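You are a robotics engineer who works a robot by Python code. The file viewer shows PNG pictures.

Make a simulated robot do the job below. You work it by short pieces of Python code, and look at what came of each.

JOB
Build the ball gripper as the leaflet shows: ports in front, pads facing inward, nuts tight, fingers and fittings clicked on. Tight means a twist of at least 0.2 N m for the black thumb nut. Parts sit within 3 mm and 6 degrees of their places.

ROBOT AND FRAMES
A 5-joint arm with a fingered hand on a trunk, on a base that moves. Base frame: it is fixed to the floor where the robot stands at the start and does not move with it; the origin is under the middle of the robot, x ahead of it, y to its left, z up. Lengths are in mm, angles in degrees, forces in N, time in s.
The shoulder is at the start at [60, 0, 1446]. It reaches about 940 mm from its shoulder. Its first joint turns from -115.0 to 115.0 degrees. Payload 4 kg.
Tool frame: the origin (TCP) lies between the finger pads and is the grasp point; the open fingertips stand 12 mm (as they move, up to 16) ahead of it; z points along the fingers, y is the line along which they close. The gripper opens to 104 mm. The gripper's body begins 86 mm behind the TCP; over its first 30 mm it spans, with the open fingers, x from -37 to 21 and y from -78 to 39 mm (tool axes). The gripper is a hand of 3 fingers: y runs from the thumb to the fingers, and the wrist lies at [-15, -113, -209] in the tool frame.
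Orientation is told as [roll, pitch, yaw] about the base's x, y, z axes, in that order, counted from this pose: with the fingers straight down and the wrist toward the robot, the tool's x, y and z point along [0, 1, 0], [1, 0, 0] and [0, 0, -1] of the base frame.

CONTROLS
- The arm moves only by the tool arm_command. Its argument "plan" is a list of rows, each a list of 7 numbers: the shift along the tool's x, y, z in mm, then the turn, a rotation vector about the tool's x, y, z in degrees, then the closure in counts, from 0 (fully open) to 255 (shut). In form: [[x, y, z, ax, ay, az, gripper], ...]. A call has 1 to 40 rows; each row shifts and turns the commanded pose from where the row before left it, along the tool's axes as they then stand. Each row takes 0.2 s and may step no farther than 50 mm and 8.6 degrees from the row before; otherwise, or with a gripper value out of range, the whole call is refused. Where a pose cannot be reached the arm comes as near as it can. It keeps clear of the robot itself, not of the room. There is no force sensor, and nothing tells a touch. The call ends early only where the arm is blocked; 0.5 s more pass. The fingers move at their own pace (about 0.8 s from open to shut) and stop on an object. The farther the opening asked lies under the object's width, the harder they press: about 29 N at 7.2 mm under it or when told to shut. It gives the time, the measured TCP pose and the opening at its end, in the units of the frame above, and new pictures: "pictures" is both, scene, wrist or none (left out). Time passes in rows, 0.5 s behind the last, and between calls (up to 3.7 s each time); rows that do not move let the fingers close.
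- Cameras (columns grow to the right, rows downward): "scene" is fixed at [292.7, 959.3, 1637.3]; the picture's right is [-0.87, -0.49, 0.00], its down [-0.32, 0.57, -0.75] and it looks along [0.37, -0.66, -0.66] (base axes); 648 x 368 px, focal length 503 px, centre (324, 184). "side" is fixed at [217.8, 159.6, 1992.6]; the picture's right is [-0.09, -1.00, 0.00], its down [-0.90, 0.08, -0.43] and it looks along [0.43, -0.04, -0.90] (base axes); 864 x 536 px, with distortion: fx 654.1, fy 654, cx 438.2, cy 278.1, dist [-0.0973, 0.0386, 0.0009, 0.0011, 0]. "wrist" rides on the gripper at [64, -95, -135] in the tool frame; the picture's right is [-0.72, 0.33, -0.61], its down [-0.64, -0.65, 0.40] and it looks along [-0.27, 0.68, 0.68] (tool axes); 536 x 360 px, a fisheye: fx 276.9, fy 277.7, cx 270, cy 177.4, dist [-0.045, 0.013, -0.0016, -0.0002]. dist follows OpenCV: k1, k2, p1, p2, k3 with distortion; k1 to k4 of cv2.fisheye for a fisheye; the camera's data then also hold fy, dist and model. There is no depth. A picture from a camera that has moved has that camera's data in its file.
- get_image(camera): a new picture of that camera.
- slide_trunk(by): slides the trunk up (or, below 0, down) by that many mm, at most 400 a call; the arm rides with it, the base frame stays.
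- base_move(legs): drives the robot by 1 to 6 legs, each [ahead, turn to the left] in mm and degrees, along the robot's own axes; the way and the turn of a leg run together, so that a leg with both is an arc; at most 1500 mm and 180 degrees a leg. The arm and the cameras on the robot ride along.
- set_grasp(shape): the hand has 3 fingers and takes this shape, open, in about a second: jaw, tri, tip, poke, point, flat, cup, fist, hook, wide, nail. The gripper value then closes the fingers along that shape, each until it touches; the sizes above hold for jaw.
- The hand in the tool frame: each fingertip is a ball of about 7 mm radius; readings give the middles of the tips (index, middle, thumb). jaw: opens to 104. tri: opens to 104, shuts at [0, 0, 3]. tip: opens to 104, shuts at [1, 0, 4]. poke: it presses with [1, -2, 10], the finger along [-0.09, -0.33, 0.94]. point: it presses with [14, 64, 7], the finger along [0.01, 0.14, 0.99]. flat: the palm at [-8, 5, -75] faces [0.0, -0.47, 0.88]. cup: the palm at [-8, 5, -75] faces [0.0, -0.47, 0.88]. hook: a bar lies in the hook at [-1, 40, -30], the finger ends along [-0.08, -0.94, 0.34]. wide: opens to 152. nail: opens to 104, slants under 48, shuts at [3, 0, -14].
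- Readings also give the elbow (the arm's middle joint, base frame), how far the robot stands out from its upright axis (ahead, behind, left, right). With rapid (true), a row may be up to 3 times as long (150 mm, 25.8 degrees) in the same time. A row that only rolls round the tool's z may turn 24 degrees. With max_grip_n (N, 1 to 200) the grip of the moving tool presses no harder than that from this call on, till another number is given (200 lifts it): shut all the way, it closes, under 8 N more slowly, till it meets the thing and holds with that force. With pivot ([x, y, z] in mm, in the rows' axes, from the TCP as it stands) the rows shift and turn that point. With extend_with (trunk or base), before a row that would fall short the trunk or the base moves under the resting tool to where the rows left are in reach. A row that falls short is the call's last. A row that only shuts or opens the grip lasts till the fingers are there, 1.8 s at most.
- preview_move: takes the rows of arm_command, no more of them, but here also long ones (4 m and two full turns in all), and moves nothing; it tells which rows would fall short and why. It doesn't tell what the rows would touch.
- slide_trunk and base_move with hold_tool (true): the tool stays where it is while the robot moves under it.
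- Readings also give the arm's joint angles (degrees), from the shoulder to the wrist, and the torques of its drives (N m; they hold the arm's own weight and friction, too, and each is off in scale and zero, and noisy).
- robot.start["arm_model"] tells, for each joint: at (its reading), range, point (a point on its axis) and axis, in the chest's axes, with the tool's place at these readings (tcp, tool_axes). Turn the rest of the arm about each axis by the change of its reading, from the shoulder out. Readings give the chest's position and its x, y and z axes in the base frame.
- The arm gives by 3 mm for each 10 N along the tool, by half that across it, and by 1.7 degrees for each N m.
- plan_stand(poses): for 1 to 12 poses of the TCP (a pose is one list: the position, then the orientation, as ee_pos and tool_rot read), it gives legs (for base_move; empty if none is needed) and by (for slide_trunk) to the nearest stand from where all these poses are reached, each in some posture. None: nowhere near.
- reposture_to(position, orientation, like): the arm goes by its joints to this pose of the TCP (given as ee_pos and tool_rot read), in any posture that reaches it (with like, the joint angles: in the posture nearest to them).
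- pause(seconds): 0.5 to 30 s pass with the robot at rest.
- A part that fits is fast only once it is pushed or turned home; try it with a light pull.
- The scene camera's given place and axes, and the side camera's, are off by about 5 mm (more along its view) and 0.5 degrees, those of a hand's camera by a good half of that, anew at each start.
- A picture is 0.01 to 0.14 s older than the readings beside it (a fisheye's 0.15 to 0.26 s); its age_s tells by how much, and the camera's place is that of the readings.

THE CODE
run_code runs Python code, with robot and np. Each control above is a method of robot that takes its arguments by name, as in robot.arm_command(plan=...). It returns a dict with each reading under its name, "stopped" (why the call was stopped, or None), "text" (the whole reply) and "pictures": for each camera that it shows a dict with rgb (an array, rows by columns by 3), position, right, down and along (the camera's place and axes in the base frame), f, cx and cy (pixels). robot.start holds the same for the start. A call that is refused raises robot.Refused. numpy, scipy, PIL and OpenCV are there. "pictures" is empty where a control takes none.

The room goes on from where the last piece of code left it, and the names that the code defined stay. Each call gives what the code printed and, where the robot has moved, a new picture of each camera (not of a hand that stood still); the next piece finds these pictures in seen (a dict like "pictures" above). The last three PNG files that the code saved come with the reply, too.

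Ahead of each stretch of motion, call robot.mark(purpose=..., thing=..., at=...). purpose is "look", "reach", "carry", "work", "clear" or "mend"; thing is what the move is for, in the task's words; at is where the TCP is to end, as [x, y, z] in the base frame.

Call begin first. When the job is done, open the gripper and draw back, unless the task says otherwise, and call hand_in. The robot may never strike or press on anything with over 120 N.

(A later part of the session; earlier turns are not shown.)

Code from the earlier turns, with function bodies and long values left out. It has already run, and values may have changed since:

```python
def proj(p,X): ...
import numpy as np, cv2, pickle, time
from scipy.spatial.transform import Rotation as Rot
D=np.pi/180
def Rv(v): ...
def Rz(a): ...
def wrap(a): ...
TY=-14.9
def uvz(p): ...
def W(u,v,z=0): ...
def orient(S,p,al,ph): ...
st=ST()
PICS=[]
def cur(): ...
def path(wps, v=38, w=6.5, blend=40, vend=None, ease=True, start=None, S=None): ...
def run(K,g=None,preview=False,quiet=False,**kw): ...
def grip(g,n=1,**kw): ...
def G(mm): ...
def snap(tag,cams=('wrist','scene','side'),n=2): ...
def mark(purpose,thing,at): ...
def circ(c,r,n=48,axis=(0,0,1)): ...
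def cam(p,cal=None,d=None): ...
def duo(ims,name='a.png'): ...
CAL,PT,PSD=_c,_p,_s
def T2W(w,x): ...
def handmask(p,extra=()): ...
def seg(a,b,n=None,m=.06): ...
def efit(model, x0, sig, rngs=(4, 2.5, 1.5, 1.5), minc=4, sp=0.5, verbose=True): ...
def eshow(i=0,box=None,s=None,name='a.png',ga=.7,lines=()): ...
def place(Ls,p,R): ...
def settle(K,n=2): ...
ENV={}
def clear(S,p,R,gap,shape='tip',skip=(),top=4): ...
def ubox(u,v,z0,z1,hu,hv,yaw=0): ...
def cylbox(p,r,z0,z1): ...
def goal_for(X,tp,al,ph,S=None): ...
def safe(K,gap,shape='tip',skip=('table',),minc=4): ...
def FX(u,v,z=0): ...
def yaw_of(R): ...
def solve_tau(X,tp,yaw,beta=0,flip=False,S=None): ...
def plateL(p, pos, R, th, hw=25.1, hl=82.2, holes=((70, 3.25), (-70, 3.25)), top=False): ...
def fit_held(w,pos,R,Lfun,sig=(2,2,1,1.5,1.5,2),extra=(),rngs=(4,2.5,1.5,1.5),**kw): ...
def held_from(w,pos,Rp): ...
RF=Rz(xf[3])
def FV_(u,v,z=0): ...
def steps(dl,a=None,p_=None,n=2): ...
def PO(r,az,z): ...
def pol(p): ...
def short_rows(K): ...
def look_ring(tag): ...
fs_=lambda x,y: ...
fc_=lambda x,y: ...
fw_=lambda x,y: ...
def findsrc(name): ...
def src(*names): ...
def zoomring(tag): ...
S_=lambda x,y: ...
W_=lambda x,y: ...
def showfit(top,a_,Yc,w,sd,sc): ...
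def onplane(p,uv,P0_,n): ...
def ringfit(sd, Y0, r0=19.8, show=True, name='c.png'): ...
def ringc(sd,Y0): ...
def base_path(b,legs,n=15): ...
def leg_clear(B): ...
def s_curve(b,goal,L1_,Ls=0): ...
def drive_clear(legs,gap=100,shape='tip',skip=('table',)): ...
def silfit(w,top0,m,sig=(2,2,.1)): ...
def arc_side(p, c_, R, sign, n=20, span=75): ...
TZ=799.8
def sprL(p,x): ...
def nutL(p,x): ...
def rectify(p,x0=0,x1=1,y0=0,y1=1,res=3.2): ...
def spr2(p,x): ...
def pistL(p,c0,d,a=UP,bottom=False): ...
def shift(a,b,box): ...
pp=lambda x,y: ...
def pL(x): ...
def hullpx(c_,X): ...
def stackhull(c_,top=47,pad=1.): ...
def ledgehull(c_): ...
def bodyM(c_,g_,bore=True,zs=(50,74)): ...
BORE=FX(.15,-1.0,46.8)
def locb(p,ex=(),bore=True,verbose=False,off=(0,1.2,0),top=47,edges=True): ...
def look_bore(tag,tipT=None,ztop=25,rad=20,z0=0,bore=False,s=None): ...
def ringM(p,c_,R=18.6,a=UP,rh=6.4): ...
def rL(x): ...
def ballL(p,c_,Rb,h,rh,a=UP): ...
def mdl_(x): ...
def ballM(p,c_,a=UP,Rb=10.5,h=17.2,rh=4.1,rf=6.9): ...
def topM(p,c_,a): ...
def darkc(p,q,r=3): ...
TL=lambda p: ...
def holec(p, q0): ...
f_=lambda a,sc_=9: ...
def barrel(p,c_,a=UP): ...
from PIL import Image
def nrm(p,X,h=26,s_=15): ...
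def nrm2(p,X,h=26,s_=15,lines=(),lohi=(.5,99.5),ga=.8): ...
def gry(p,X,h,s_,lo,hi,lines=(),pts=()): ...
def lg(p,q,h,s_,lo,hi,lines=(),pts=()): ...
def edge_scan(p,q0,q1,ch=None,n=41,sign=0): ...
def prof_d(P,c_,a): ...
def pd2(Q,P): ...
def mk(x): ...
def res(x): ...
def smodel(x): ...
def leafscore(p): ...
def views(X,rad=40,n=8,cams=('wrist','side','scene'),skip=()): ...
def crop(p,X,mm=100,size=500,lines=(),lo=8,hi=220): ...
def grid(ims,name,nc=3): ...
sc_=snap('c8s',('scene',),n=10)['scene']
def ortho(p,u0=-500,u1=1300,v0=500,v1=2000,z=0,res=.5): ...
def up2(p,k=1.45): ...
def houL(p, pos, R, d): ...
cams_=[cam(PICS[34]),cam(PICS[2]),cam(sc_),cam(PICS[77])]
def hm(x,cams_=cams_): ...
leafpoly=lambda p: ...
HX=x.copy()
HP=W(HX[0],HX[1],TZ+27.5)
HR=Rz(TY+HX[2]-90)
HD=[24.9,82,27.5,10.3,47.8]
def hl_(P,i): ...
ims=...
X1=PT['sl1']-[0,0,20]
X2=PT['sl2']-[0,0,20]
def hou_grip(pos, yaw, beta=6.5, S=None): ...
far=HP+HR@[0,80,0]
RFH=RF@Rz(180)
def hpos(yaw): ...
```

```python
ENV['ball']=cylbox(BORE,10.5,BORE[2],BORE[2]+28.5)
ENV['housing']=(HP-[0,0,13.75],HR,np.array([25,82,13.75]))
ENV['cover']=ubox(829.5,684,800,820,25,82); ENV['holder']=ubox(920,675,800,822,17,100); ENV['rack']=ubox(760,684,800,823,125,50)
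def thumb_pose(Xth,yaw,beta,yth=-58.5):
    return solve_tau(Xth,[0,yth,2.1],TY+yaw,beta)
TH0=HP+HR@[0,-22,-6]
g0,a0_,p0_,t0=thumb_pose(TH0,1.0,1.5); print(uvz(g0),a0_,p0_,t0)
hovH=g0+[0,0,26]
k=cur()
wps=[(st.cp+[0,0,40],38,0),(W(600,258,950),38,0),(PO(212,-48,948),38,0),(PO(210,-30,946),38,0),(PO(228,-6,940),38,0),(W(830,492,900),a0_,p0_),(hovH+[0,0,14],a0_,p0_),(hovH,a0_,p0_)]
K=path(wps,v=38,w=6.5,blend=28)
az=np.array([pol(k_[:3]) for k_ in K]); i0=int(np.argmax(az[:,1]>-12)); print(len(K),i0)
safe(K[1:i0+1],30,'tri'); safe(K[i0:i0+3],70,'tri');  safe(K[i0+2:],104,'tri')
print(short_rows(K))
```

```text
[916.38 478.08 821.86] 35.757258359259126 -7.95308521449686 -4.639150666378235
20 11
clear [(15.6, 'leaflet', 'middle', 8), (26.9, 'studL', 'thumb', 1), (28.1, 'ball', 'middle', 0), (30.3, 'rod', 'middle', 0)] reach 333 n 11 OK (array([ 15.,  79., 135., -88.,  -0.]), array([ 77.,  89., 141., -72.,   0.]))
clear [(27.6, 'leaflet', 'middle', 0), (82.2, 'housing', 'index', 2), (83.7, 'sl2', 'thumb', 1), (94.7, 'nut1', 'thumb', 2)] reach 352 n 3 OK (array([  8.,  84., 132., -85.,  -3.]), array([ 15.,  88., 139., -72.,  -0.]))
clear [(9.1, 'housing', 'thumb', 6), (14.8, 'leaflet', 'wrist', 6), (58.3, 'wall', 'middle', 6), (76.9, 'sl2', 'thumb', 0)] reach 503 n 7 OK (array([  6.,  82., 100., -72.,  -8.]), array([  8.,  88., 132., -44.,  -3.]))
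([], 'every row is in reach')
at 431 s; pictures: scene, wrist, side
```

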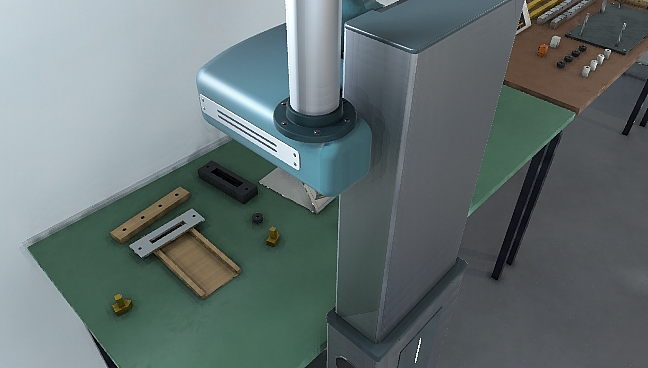

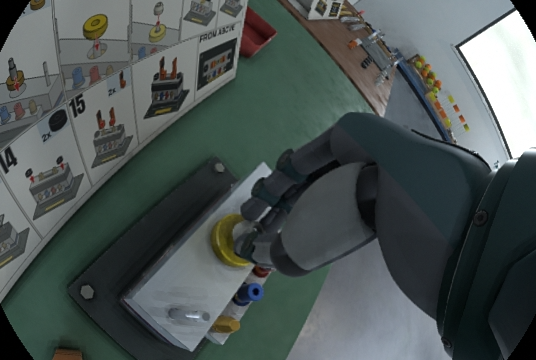

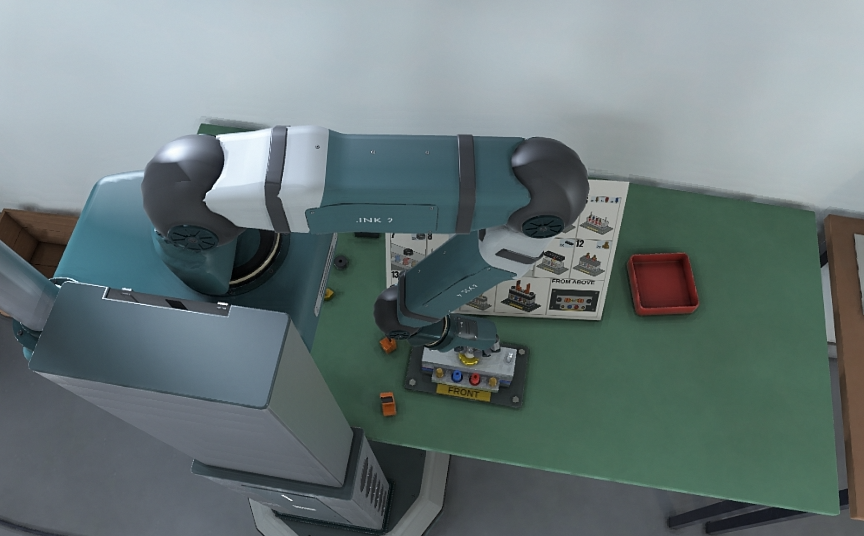

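```python
g0,a0_,p0_,t0=thumb_pose(TH0,4.0,1.5); hovH=g0+[0,0,26]
wps[-3:]=[(W(830,495,900),a0_,p0_),(hovH+[0,0,14],a0_,p0_),(hovH,a0_,p0_)]
K=path(wps,v=38,w=6.5,blend=28)
az=np.array([pol(k_[:3]) for k_ in K]); i0=int(np.argmax(az[:,1]>-12))
ok=safe(K[1:i0+1],30,'tri') and safe(K[i0:i0+3],70,'tri') and safe(K[i0+2:],104,'tri')
if ok:
    mark('clear','white ball',st.cp+[0,0,40])
    k=cur(); run(np.array([k,k]),g=G(30),max_grip_n=20,quiet=True)
    print(st.tips)
    if st.tips[0,1]-st.tips[2,1]>36:
        mark('reach','black housing',hovH)
        K=settle(K,1); gs=[G(30)]*(i0+1)+[G(50),G(70),G(90)]+[0]*(len(K)-i0-4)
        run(K,g=gs)
        s=snap('h1',n=5)
```

```text
clear [(15.4, 'leaflet', 'middle', 8), (27.0, 'studL', 'thumb', 1), (28.1, 'ball', 'middle', 0), (30.3, 'rod', 'middle', 0)] reach 333 n 11 OK (array([ 15.,  79., 135., -88.,  -0.]), array([ 77.,  89., 141., -72.,   0.]))
clear [(28.4, 'leaflet', 'middle', 0), (82.4, 'housing', 'index', 2), (83.8, 'sl2', 'thumb', 1), (94.9, 'nut1', 'thumb', 2)] reach 351 n 3 OK (array([  8.,  84., 132., -85.,  -5.]), array([ 15.,  88., 139., -73.,  -0.]))
clear [(9.2, 'housing', 'thumb', 6), (18.5, 'leaflet', 'wrist', 6), (58.1, 'wall', 'middle', 6), (76.8, 'sl2', 'thumb', 0)] reach 502 n 7 OK (array([  5.,  82., 100., -73., -11.]), array([  8.,  88., 132., -44.,  -5.]))
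[[  8.9  22.1   3.6]
 [ -8.4  21.8   3.7]
 [ -0.3 -23.2   3.2]]
t 437.0 stop=None p [1008.1  229.4  846.5] uvz [915.22 480.9  846.5 ] err(uvz) [-1.02 -0.31 -1.35] erot [-0.03  0.1   0.1 ] gap 97.4
   al,ph,psi,off [ 35.89 -11.07 -19.67   0.08] S [ 482.82  508.51 1441.99] head -13.6 q [  5.9  87.9 100.7 -44.5 -10.9] tq [ -0.5  -16.45  -0.73  -0.66   0.09] tips [[9.1, 57.6, 3.1], [-8.2, 59.7, 3.9], [-0.2, -60.4, 0.8]]
at 443 s; pictures: scene, wrist, side
```

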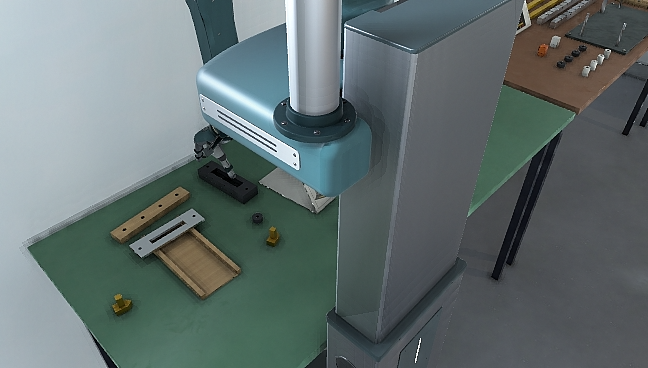

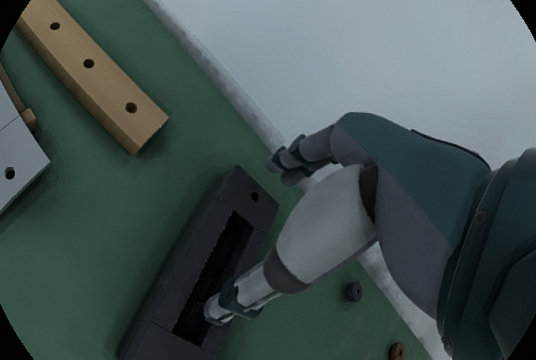

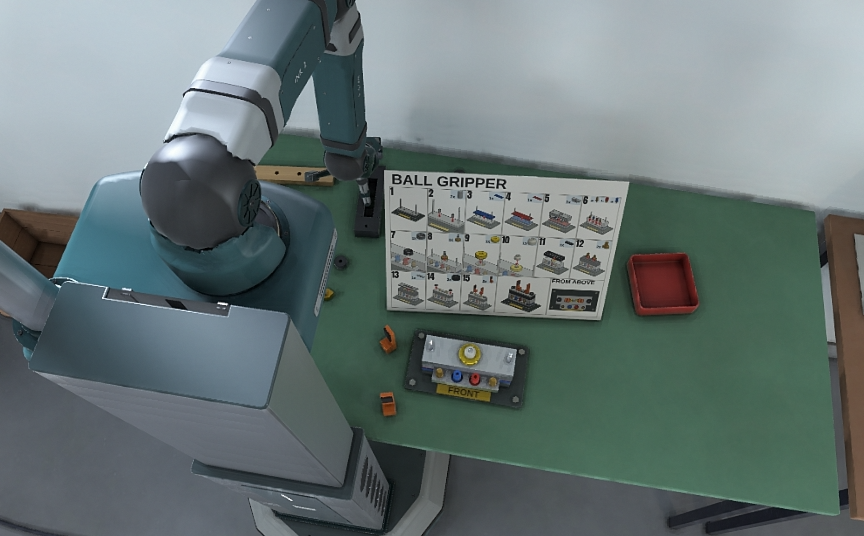

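```python
w=cam(s['wrist']); sd=cam(s['side'])
HLf=lambda w,p,R:houL(w,p,R,HD)
def fit_table(w,pos,R,Lfun,sig=(3,3,1.5,2),extra=(),rngs=(4,2.5,1.5,1.2),minc=2.5):
    Ll=Lfun(w,pos,R); m=handmask(w,extra)
    x=efit(lambda x:[(w,place(Ll,pos+x[:3],Rz(x[3])@R),m)],np.zeros(4),sig,rngs=rngs,minc=minc)
    return pos+x[:3],Rz(x[3])@R
hp,hR=fit_table(w,HP,HR,HLf)
yawT=lambda R:wrap(yaw_of(R)-TY)
print(uvz(hp),yawT(hR),'tips in housing',((T2W(w,st.tips)-hp)@hR).round(1))
c_=BORE+[0,0,19.8]
duo([eshow(0,name=None,s=4,ga=.5),lg(sd,proj(sd,c_)[0],18,20,50,255,barrel(sd,c_))],'h1_a.png')
```

```text
efit [ 0.26  0.06 -2.53 -1.06] sd [0.12 0.1  0.19 0.06] n 129 med|e| 0.33
[879.96 479.43 824.77] 5.215765124308632 tips in housing [[ -5.8  92.9  16. ]
 [ 11.5  94.7  17.1]
 [  0.8 -25.2  22.6]]
at 443 s; pictures: h1_a.png
```

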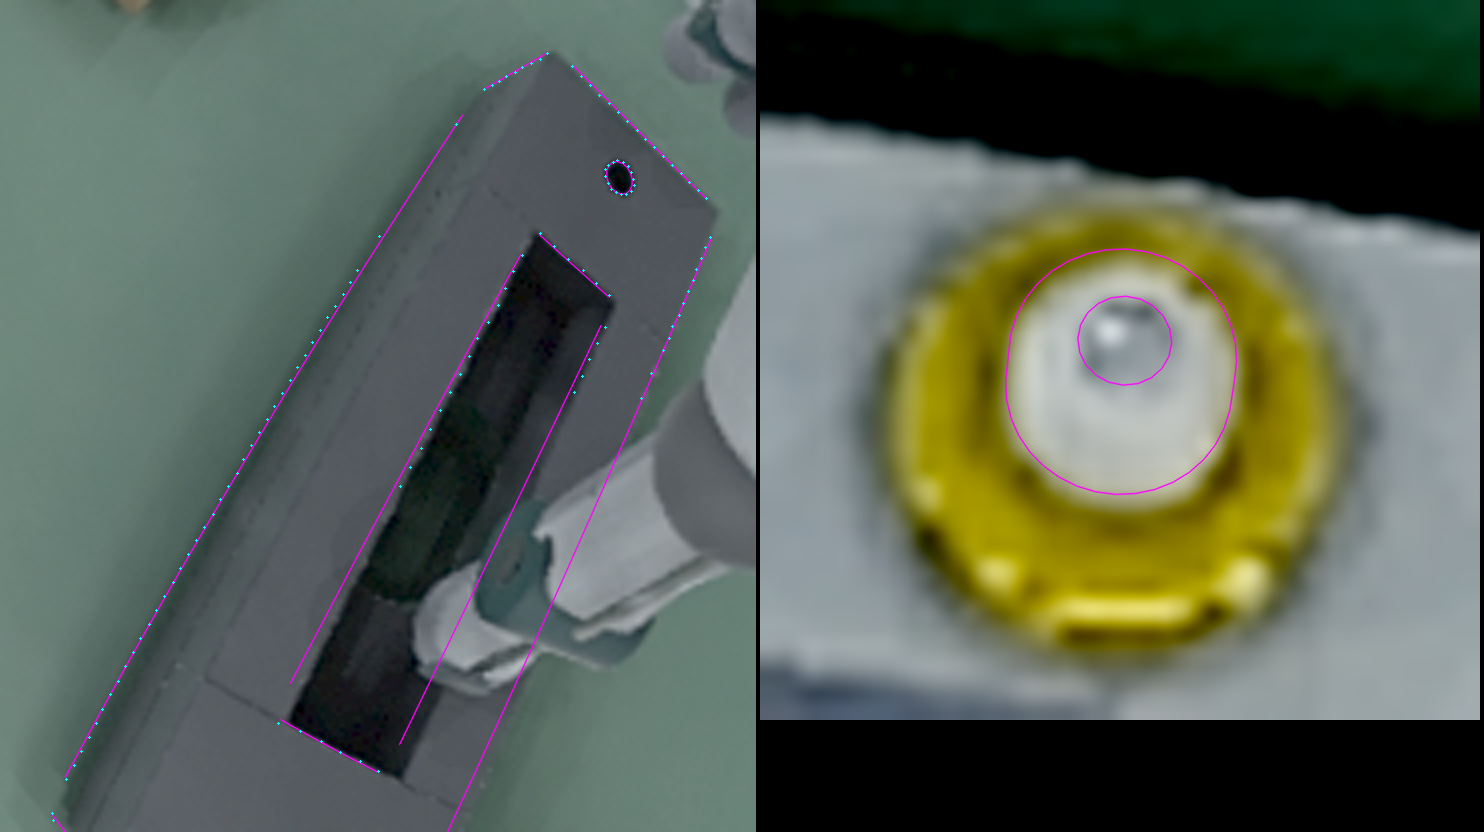

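```python
def houT(w=None,p=None,R=None,sw=10.3,sl=47.8,hw=25,hl=82):
    return [seg([-sw,-sl,0],[-sw,sl,0],30),seg([sw,-sl,0],[sw,sl,0],30),seg([-sw,-sl,0],[sw,-sl,0],8),seg([-sw,sl,0],[sw,sl,0],8),circ([0,70,0],3.3,18),circ([0,-70,0],3.3,18),
            seg([hw,-hl,0],[hw,hl,0],40),seg([-hw,hl,0],[hw,hl,0],16),seg([-hw,-hl,0],[-hw,hl,0],40),seg([-hw,-hl,0],[hw,-hl,0],16)]
def brt(p,k=3.):
    q=dict(p); q['rgb']=np.clip(np.asarray(p['rgb'],np.float32)*k,0,255); q.pop('_E',None); return q
src('findedges')
wb=brt(w)
hp,hR=fit_table(wb,HP,HR,houT,rngs=(5,3,2,1.5,1.2),minc=3)
print(uvz(hp),yawT(hR),'tips in housing',((T2W(w,st.tips)-hp)@hR).round(1))
eshow(0,(105,155,300,360),5,'h1_b.png',ga=.9,lines=place([seg([-25,-82,-27.5],[-25,82,-27.5],20)],hp,hR))
```

```text
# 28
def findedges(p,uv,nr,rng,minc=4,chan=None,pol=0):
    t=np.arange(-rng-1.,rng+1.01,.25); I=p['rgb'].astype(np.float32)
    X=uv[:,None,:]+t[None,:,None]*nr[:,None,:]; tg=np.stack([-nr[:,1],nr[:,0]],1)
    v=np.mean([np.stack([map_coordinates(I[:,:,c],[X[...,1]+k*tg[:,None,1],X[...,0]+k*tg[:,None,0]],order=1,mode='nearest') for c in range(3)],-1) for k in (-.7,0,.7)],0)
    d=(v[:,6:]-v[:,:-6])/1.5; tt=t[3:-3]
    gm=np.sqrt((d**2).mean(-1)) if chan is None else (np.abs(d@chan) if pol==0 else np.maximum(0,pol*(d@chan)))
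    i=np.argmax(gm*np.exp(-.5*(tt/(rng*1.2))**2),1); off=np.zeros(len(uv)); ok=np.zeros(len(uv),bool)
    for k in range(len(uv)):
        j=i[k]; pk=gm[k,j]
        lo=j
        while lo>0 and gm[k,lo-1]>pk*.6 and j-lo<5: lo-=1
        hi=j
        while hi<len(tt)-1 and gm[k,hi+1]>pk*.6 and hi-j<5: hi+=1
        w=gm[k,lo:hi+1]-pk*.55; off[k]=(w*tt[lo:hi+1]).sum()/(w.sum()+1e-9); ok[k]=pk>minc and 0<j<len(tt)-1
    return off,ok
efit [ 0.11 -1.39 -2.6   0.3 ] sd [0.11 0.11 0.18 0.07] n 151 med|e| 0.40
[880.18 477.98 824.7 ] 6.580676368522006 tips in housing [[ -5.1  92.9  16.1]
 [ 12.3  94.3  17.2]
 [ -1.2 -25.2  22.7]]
at 443 s; pictures: h1_b.png
```

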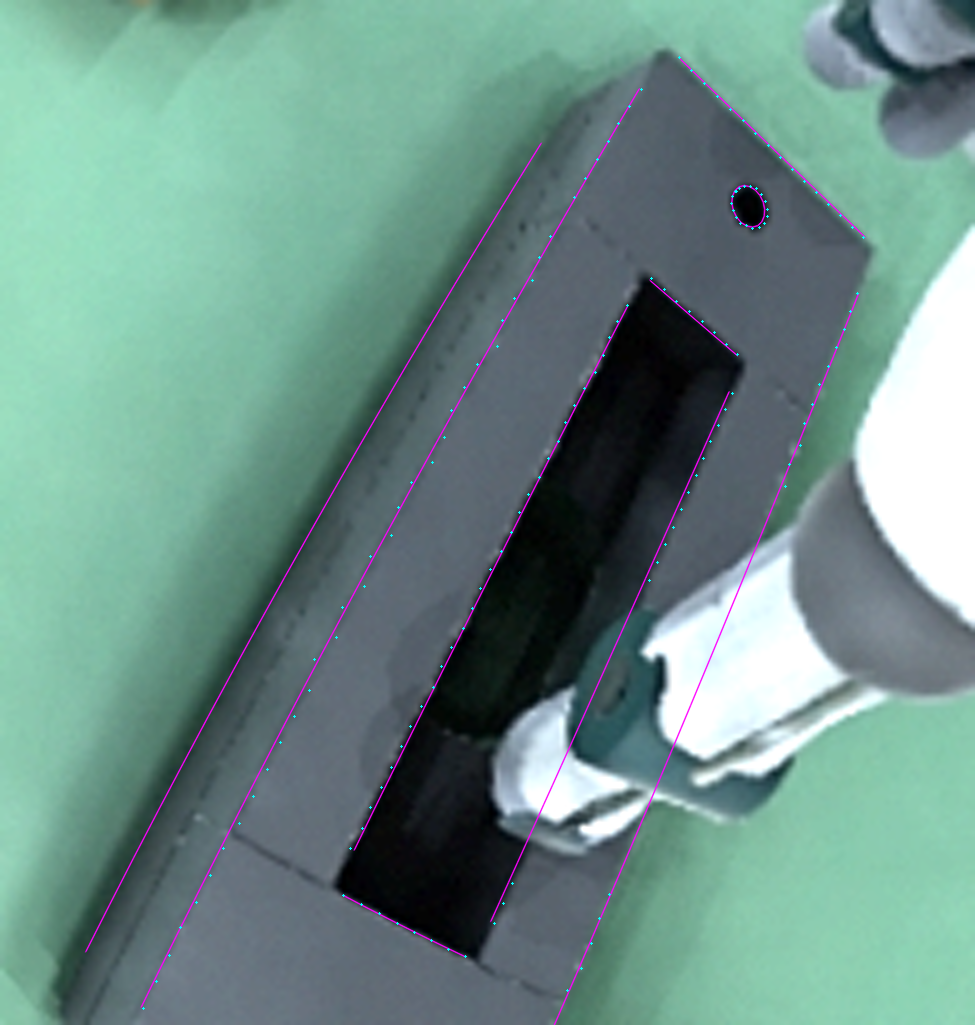

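```python
off=st.cp-w['tp']; hpc=hp+off; y0=yawT(hR)
ENV.pop('housing')
def sweep_pose(dy,lat,hyaw,z=-6,cor=72,yth=-24.5):
    C=hpc+hR@[0,cor,0]; X=C+Rz(dy)@hR@[lat,yth-cor,z]
    gl,a,p_,t=solve_tau(X,[0,-60,1.0],TY+hyaw,1.0); return (gl,a,p_)
wps=[sweep_pose(0,0.2,4,8),sweep_pose(0,0,4,-5.8),sweep_pose(-1,-3.2,2.5),sweep_pose(-8,-3.2,-5),sweep_pose(-16,-3.2,-12.5)]
K1=path(wps[:2],v=12,blend=3); K2=path(wps[2:],v=7,w=3,blend=6,start=K1[-1])
K=settle(np.vstack([K1,K2]),1)
if safe(K,104,'tri'):
    mark('work','turn the black housing on the table',K[-1][:3])
    run(K)
    s=snap('h2',n=5); w=cam(s['wrist']); wb=brt(w)
    C=hp+hR@[0,72,0]; R1=Rz(-16)@hR; p1=C-R1@[0,72,0]-off+(w['tp']-st.cp)+off*2-off
    hp2,hR2=fit_table(wb,p1+off,R1,lambda w,p,R:houT(sw=10.6),sig=(5,5,1.5,4),rngs=(7,5,3,2,1.5,1.2),minc=3)
    print(uvz(hp2),yawT(hR2),'tips in housing',((T2W(w,st.tips)-hp2)@hR2).round(1))
    eshow(0,(105,120,330,360),4,'h2_b.png',ga=.9)
```

```text
clear [(18.5, 'leaflet', 'wrist', 0), (57.7, 'wall', 'middle', 2), (73.5, 'holder', 'thumb', 13), (86.4, 'cover', 'thumb', 13)] reach 523 n 15 OK (array([  6.,  89.,  95., -45., -11.]), array([  6.,  93., 100., -44.,  10.]))
t 446.5 stop=None p [1011.6  238.8  821.1] uvz [916.18 490.89 821.1 ] err(uvz) [-0.43 -1.52  1.09] erot [-0.09  0.33  0.  ] gap 91.7
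   al,ph,psi,off [ 36.06   9.32 -19.99   0.04] S [ 482.69  508.58 1442.  ] head -13.6 q [  6.2  93.1  95.5 -44.8   9.4] tq [ -0.37 -16.07  -1.33  -0.69   0.01] tips [[9.1, 57.6, 3.1], [-8.2, 59.7, 3.9], [1.5, -55.0, 1.8]]
efit [0.58 1.61 0.   2.45] sd [0.08 0.08 0.18 0.06] n 100 med|e| 0.13
[881.41 498.5  827.16] -6.9712437210931455 tips in housing [[ -0.4  93.6  -9.6]
 [ 16.8  94.  -12.1]
 [ -3.6 -19.2  -6.5]]
at 452 s; pictures: scene, wrist, side, h2_b.png
```

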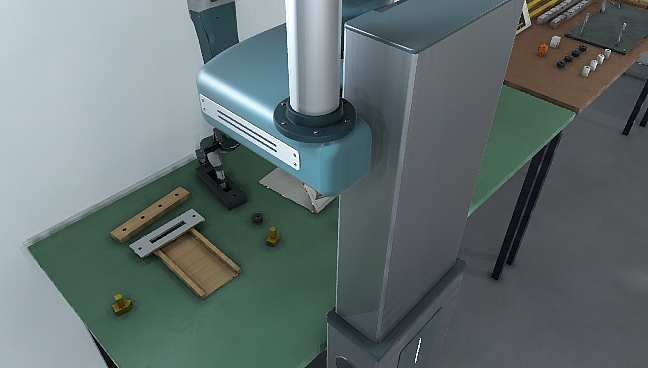

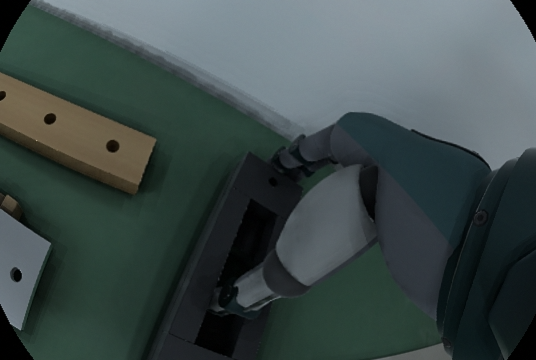

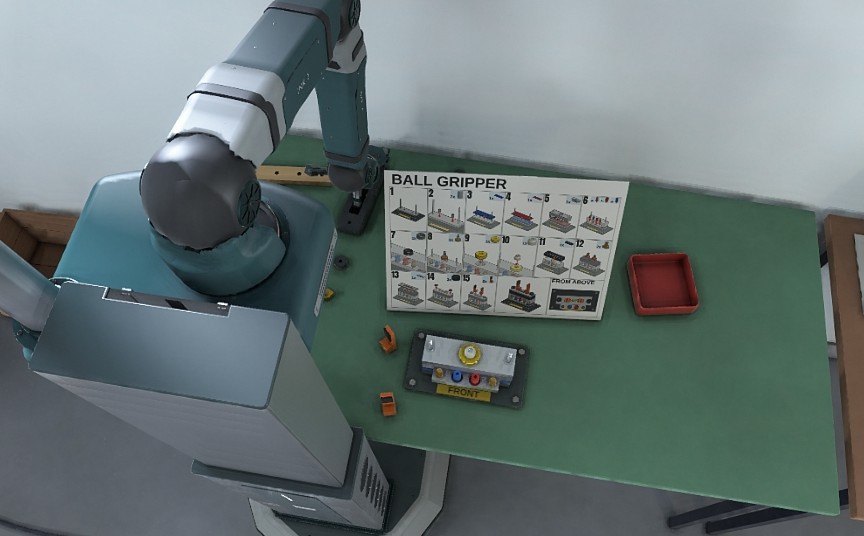

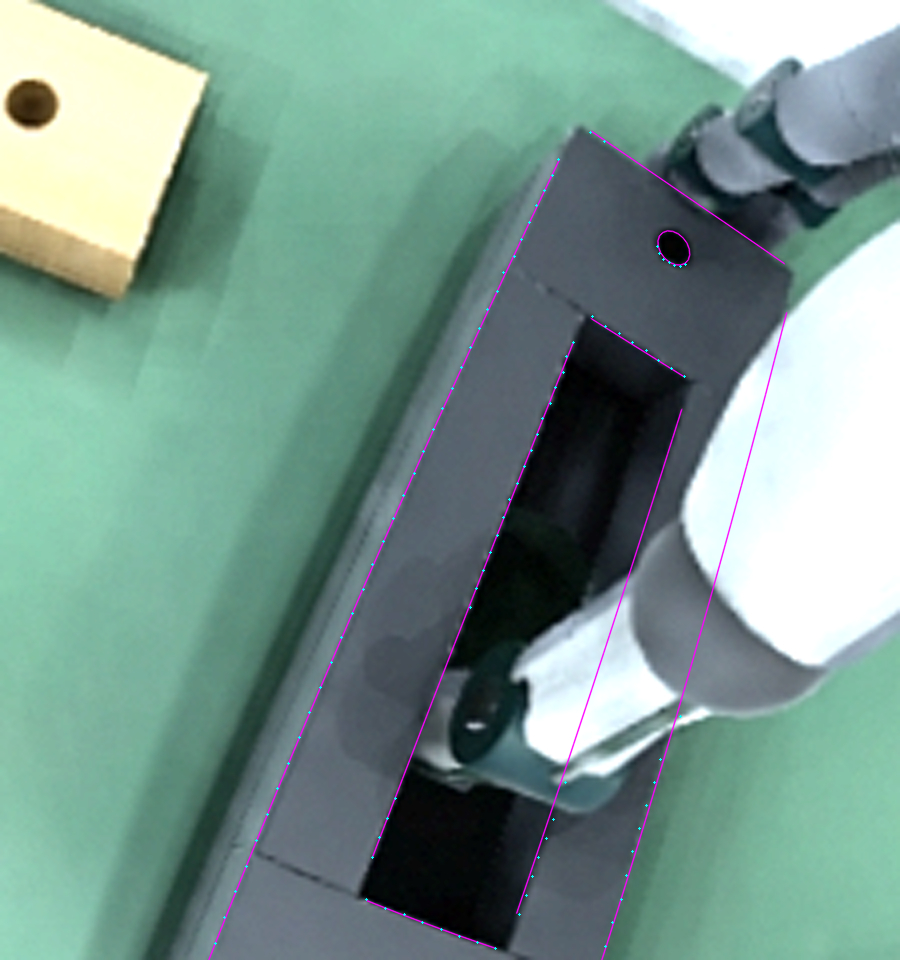

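```python
off=np.r_[(st.cp-w['tp'])[:2],0]+[0,0,-1.0]
k=cur(); hyaw=-13.2; dy=hyaw-yawT(hR2)
sw_=Rz(dy/2)@hR2@[-1,0,0]*abs(dy)*D*99
C=hp2+hR2@[0,80,0]; R3=Rz(dy)@hR2; p3=C-R3@[0,80,0]
gl,a,p_,t,hd=hou_grip(p3+FV_(0.5,0.3,-.6),hyaw)
K1=path([(st.cp+sw_,k[3],k[4])],v=6); K1=settle(K1,1)
K2=settle(path([(st.cp+sw_+R3@[3.5,6,0],k[3],k[4]),(gl,a,p_)],v=9,w=2.5,blend=3,start=K1[-1]),1)
print(len(K1),len(K2),uvz(gl),a,p_)
gs=[0]*len(K1)+list(np.interp(np.arange(len(K2)),[1,len(K2)-2],[0,G(46)]))
if safe(np.vstack([K1,K2]),80,'tri'):
    run(K1,quiet=True)
    mark('reach','black housing',gl)
    run(K2,g=gs[len(K1):])
    s=snap('h3',n=5); w=cam(s['wrist']); wb=brt(w)
    hp3,hR3=fit_table(wb,p3,R3,lambda w,p,R:houT(sw=10.6),sig=(4,4,1.5,3),rngs=(5,3,2,1.5,1.2),minc=3)
    print(uvz(hp3),yawT(hR3),'tips in housing',((T2W(w,st.tips)-hp3)@hR3).round(1))
    eshow(0,(90,150,330,360),4,'h3_b.png',ga=.9)
```

```text
5 7 [947.48 492.02 821.  ] 30.905241037931443 10.622956099070738
clear [(23.2, 'leaflet', 'wrist', 0), (34.7, 'wall', 'index', 10), (60.9, 'holder', 'thumb', 3), (80.3, 'cover', 'thumb', 3)] reach 548 n 12 OK (array([  5.,  92.,  89., -45.,  10.]), array([  6.,  93.,  95., -32.,  11.]))
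t 457.5 stop=None p [1039.4  230.1  820.6] uvz [945.29 489.63 820.6 ] err(uvz) [-2.2  -2.39 -0.4 ] erot [ 0.03 -0.01 -0.2 ] gap 49.6
   al,ph,psi,off [ 30.91  10.49 -19.96   0.12] S [ 482.67  508.68 1442.  ] head -13.6 q [  6.2  91.5  89.5 -32.   10.5] tq [ -0.42 -16.25  -1.79  -0.63   0.06] tips [[9.1, 32.3, 3.1], [-8.0, 31.4, 3.9], [0.0, -32.6, 2.9]]
efit [-0.71  0.81 -0.88  1.76] sd [0.16 0.15 0.32 0.06] n 104 med|e| 0.22
[882.04 507.66 826.28] -11.438737033060988 tips in housing [[ -3.1  97.7 -11.5]
 [ 13.8  96.  -13.9]
 [  3.7  32.9  -4.9]]
at 457 s; pictures: scene, wrist, side, h3_b.png
```

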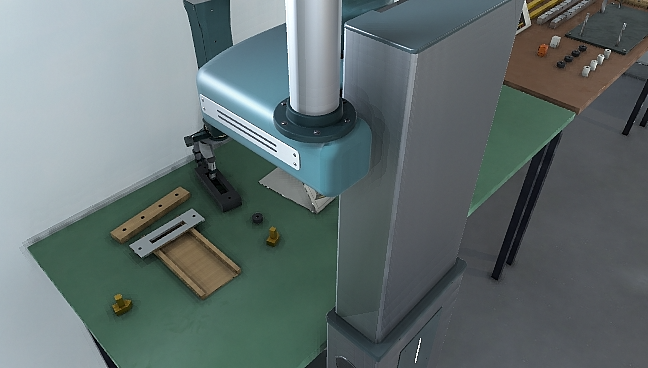

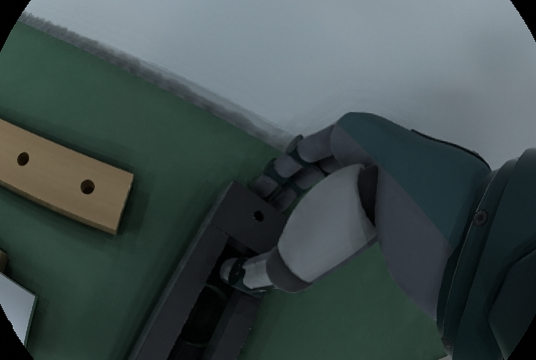

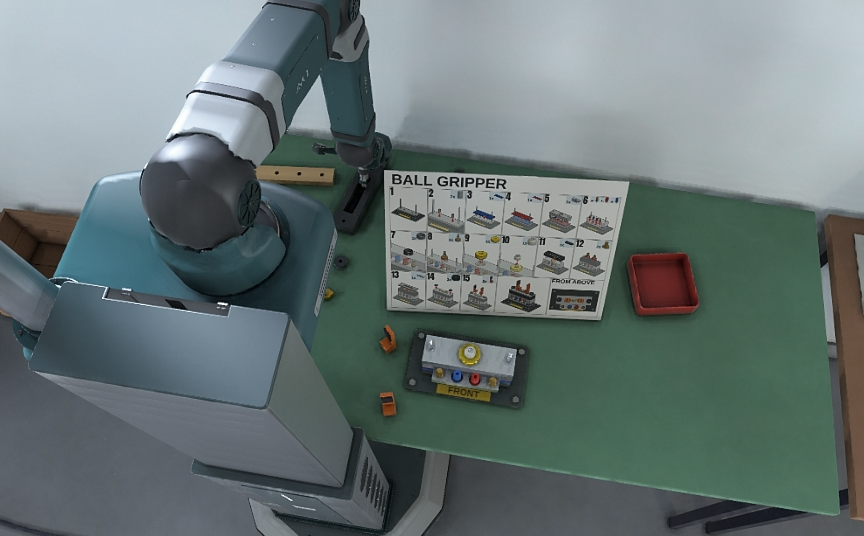

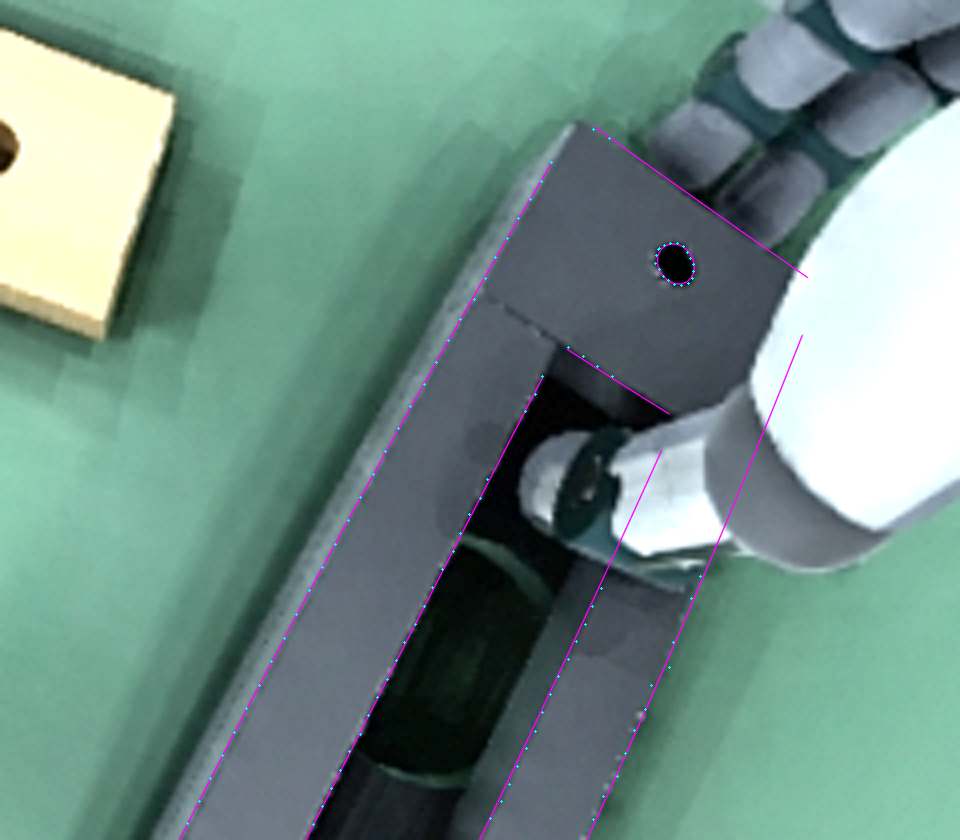

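```python
k=cur(); d_=hR3@[-3.8,0.3,-1.2]
K=settle(np.array([np.r_[st.cp+d_*.6,k[3:]],np.r_[st.cp+d_,k[3:]]]),2)
run(K,g=[G(46),G(46),G(42),G(40)],quiet=True)
s=snap('h4',('wrist',),n=3); w=cam(s['wrist']); wb=brt(w)
hp4,hR4=fit_table(wb,hp3,hR3,lambda w,p,R:houT(sw=10.6),sig=(3,3,1.5,1),rngs=(4,3,2,1.5,1.2),minc=3)
tp_=((T2W(w,st.tips)-hp4)@hR4); print(uvz(hp4),yawT(hR4),'tips in housing',tp_.round(1))
if abs(tp_[2,0])<2 and abs(tp_[:2,0].mean())<3:
    grip(255,max_grip_n=22)
    s=snap('h5',n=4); w=cam(s['wrist']); wb=brt(w)
    hp5,hR5=fit_held(wb,hp4,hR4,lambda w,p,R:houT(sw=10.6),sig=(2,2,1.5,1.5,1.5,1.5),rngs=(3,2,1.5,1.2),minc=3)
    print(uvz(hp5),yawT(hR5),'up',(hR5[:,2]@hR4).round(3),'tips in housing',((T2W(w,st.tips)-hp5)@hR5).round(1))
eshow(0,(90,150,330,360),4,'h5_b.png',ga=.9);
```

```text
efit [-2.94  1.23  1.4   0.11] sd [0.22 0.18 0.32 0.08] n 79 med|e| 0.16
[878.88 508.09 827.68] -11.329602211998406 tips in housing [[ -8.8  98.6 -11.8]
 [  9.2  98.1 -13.8]
 [ -1.4  40.1  -6.5]]
t 460.1 stop=None p [1043.   234.7  820.7] uvz [947.58 495.   820.7 ] err(uvz) [-0.95 -0.68  0.9 ] erot [-0.11  0.23 -0.04] gap 31.4
   al,ph,psi,off [ 30.68  10.56 -19.15  -0.12] S [ 482.26  508.67 1442.02] head -13.6 q [  5.6  91.5  89.2 -31.3  10.6] tq [ -0.53 -15.07  -1.08  -0.22  -0.04] tips [[8.1, 23.9, 4.8], [-7.3, 25.1, 4.1], [0.4, -26.0, 3.4]]
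efit [-0.97  1.44 -0.31  0.03 -0.24  0.01] sd [0.53 0.42 0.73 0.82 0.87 0.2 ] n 81 med|e| 0.14
[877.57 509.23 827.37] -11.315487900200623 up [ 0. -0.  1.] tips in housing [[ -7.7  94.9 -13.8]
 [  7.8  95.6 -14.6]
 [ -1.2  45.2  -7.1]]
at 460 s; pictures: scene, wrist, side, h5_b.png
```

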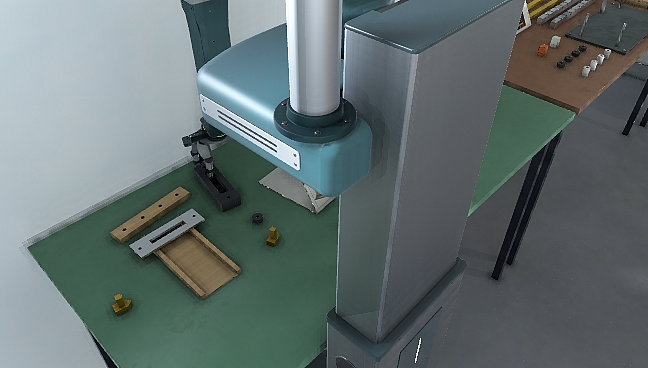

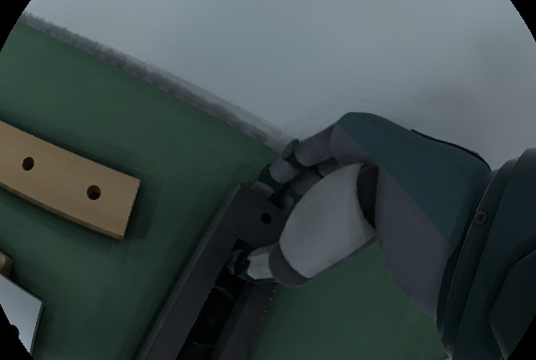

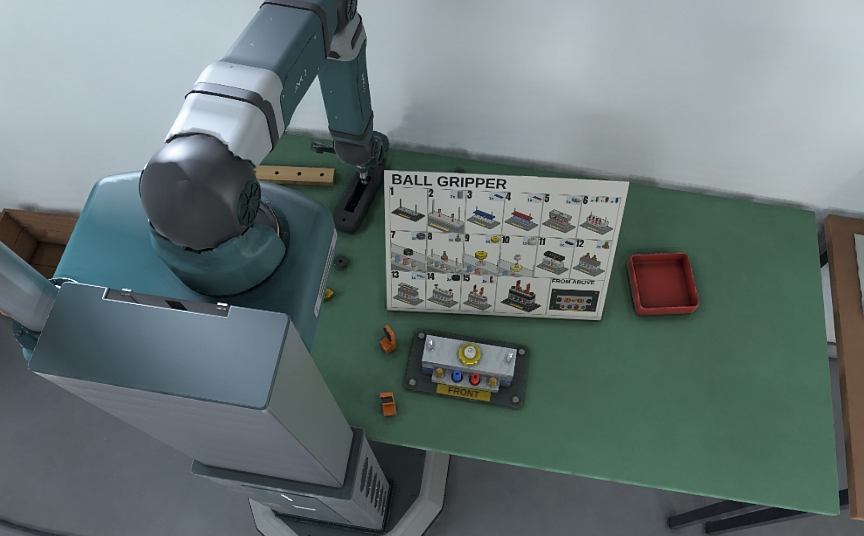

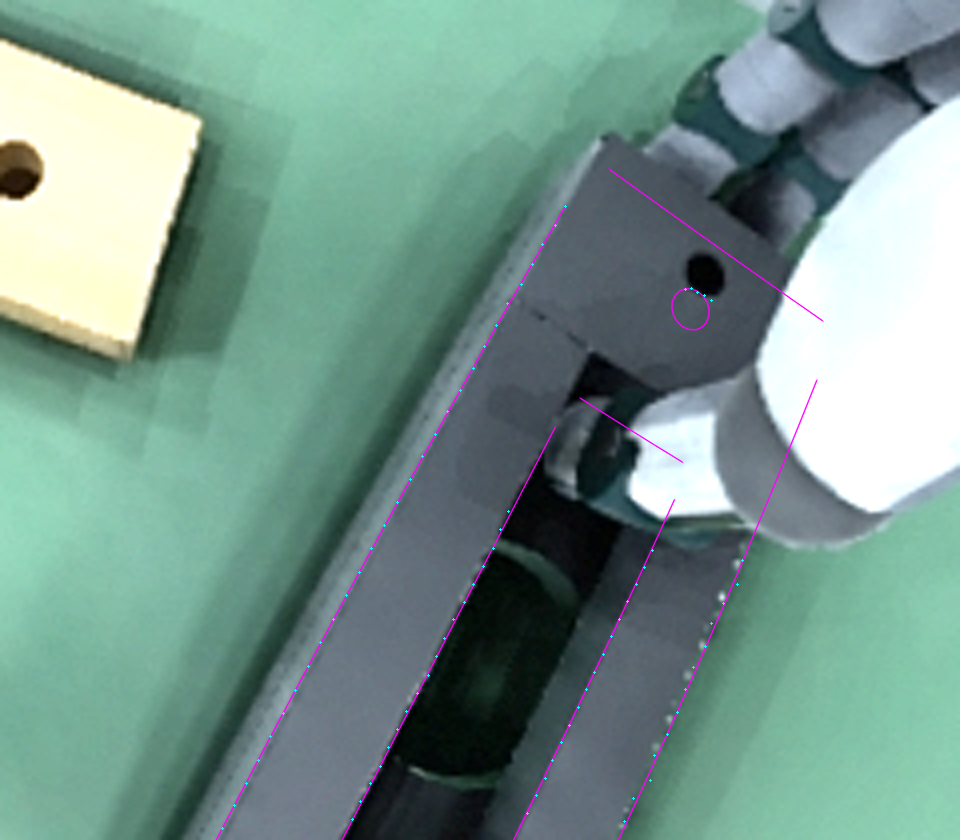

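```python
HLf=lambda w,p,R:houT(sw=10.6)
def fith(w,pos,R,sig=(2,2,1.5,1.5,1.5,1.5),rngs=(3,2,1.5,1.2),k=3.,more=()):
    wb=brt(w,k); m=handmask(dict(wb,tips=w['tips']-[0,0,6])); 
    cv2.circle(m,tuple(proj(w,pos+R@[0,70,0])[0].round().astype(int).tolist()),9,0,-1)
    Ll=HLf(w,pos,R)+list(more)
    x=efit(lambda x:[(wb,place(Ll,pos+x[:3],Rv(x[3:]*D)@R),m)],np.zeros(6),sig,rngs=rngs,minc=3)
    return pos+x[:3],Rv(x[3:]*D)@R
hp5,hR5=fith(w,hp5+hR5@[0,7,0],hR4,sig=(3,3,1.5,.3,.3,1.5))
print(uvz(hp5),yawT(hR5),'tips in housing',((T2W(w,st.tips)-hp5)@hR5).round(1)); i1=eshow(0,(120,160,310,360),4,None,ga=.9)
hd5=held_from(w,hp5,hR5); print(hd5[0])
mark('carry','black housing over the studs',goal_for(FX(0,0,125),hd5[0],*cur()[3:]))
run(steps([(0,0,3),(0,0,8),(0,0,14)],n=2))
s=snap('h6',n=4); w=cam(s['wrist'])
hp6,hR6=fith(w,T2W(w,hd5[0]),w['tR']@hd5[1],sig=(3,3,4,4,2,2),rngs=(5,3,2,1.5,1.2))
hd6=held_from(w,hp6,hR6)
print('held',hd6[0],'rot in hand',(Rot.from_matrix(hd5[1].T@hd6[1]).as_rotvec()/D).round(2),'tips in housing',((T2W(w,st.tips)-hp6)@hR6).round(1))
duo([i1,eshow(0,(120,160,310,360),4,None,ga=.9)],'h6_a.png')
sc=cam(s['scene']); Image.fromarray(crop(sc,hp6,120,800,place(plateL(sc,hp6,hR6,27.5),hp6,hR6))).save('h6_b.png')
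```

```text
efit [-0.26  0.08 -0.22 -0.02 -0.    0.01] sd [0.24 0.2  0.36 0.28 0.27 0.1 ] n 100 med|e| 0.20
[884.16 507.86 827.18] -11.32124864395746 tips in housing [[ -7.7  88.2 -13.3]
 [  7.7  88.9 -14.2]
 [ -1.2  38.5  -6.8]]
[ -1.6  -65.     0.97]
t 461.3 stop=None p [1043.2  234.7  835. ] uvz [947.77 495.05 835.  ] err(uvz) [-0.76 -0.63  1.2 ] erot [-0.13 -0.28 -0.05] gap 26.2
   al,ph,psi,off [ 31.19  10.58 -19.15  -0.1 ] S [ 482.89  508.63 1441.99] head -13.6 q [  5.4  89.3  91.9 -32.4  10.6] tq [ -0.16 -17.81  -1.85  -0.55   0.05] tips [[9.5, 21.9, 4.0], [-7.6, 23.0, 3.0], [-1.2, -20.7, 3.4]]
efit [-0.55 -1.22 -2.52 -0.68 -0.73  0.94] sd [0.44 0.41 0.84 0.98 0.68 0.2 ] n 103 med|e| 0.27
held [ -3.17 -64.65   3.34] rot in hand [ 0.95 -0.28  0.94] tips in housing [[ -9.1  86.3 -11. ]
 [  8.1  86.6 -11.8]
 [ -0.1  43.6  -5.7]]
at 461 s; pictures: scene, wrist, side, h6_a.png, h6_b.png
```

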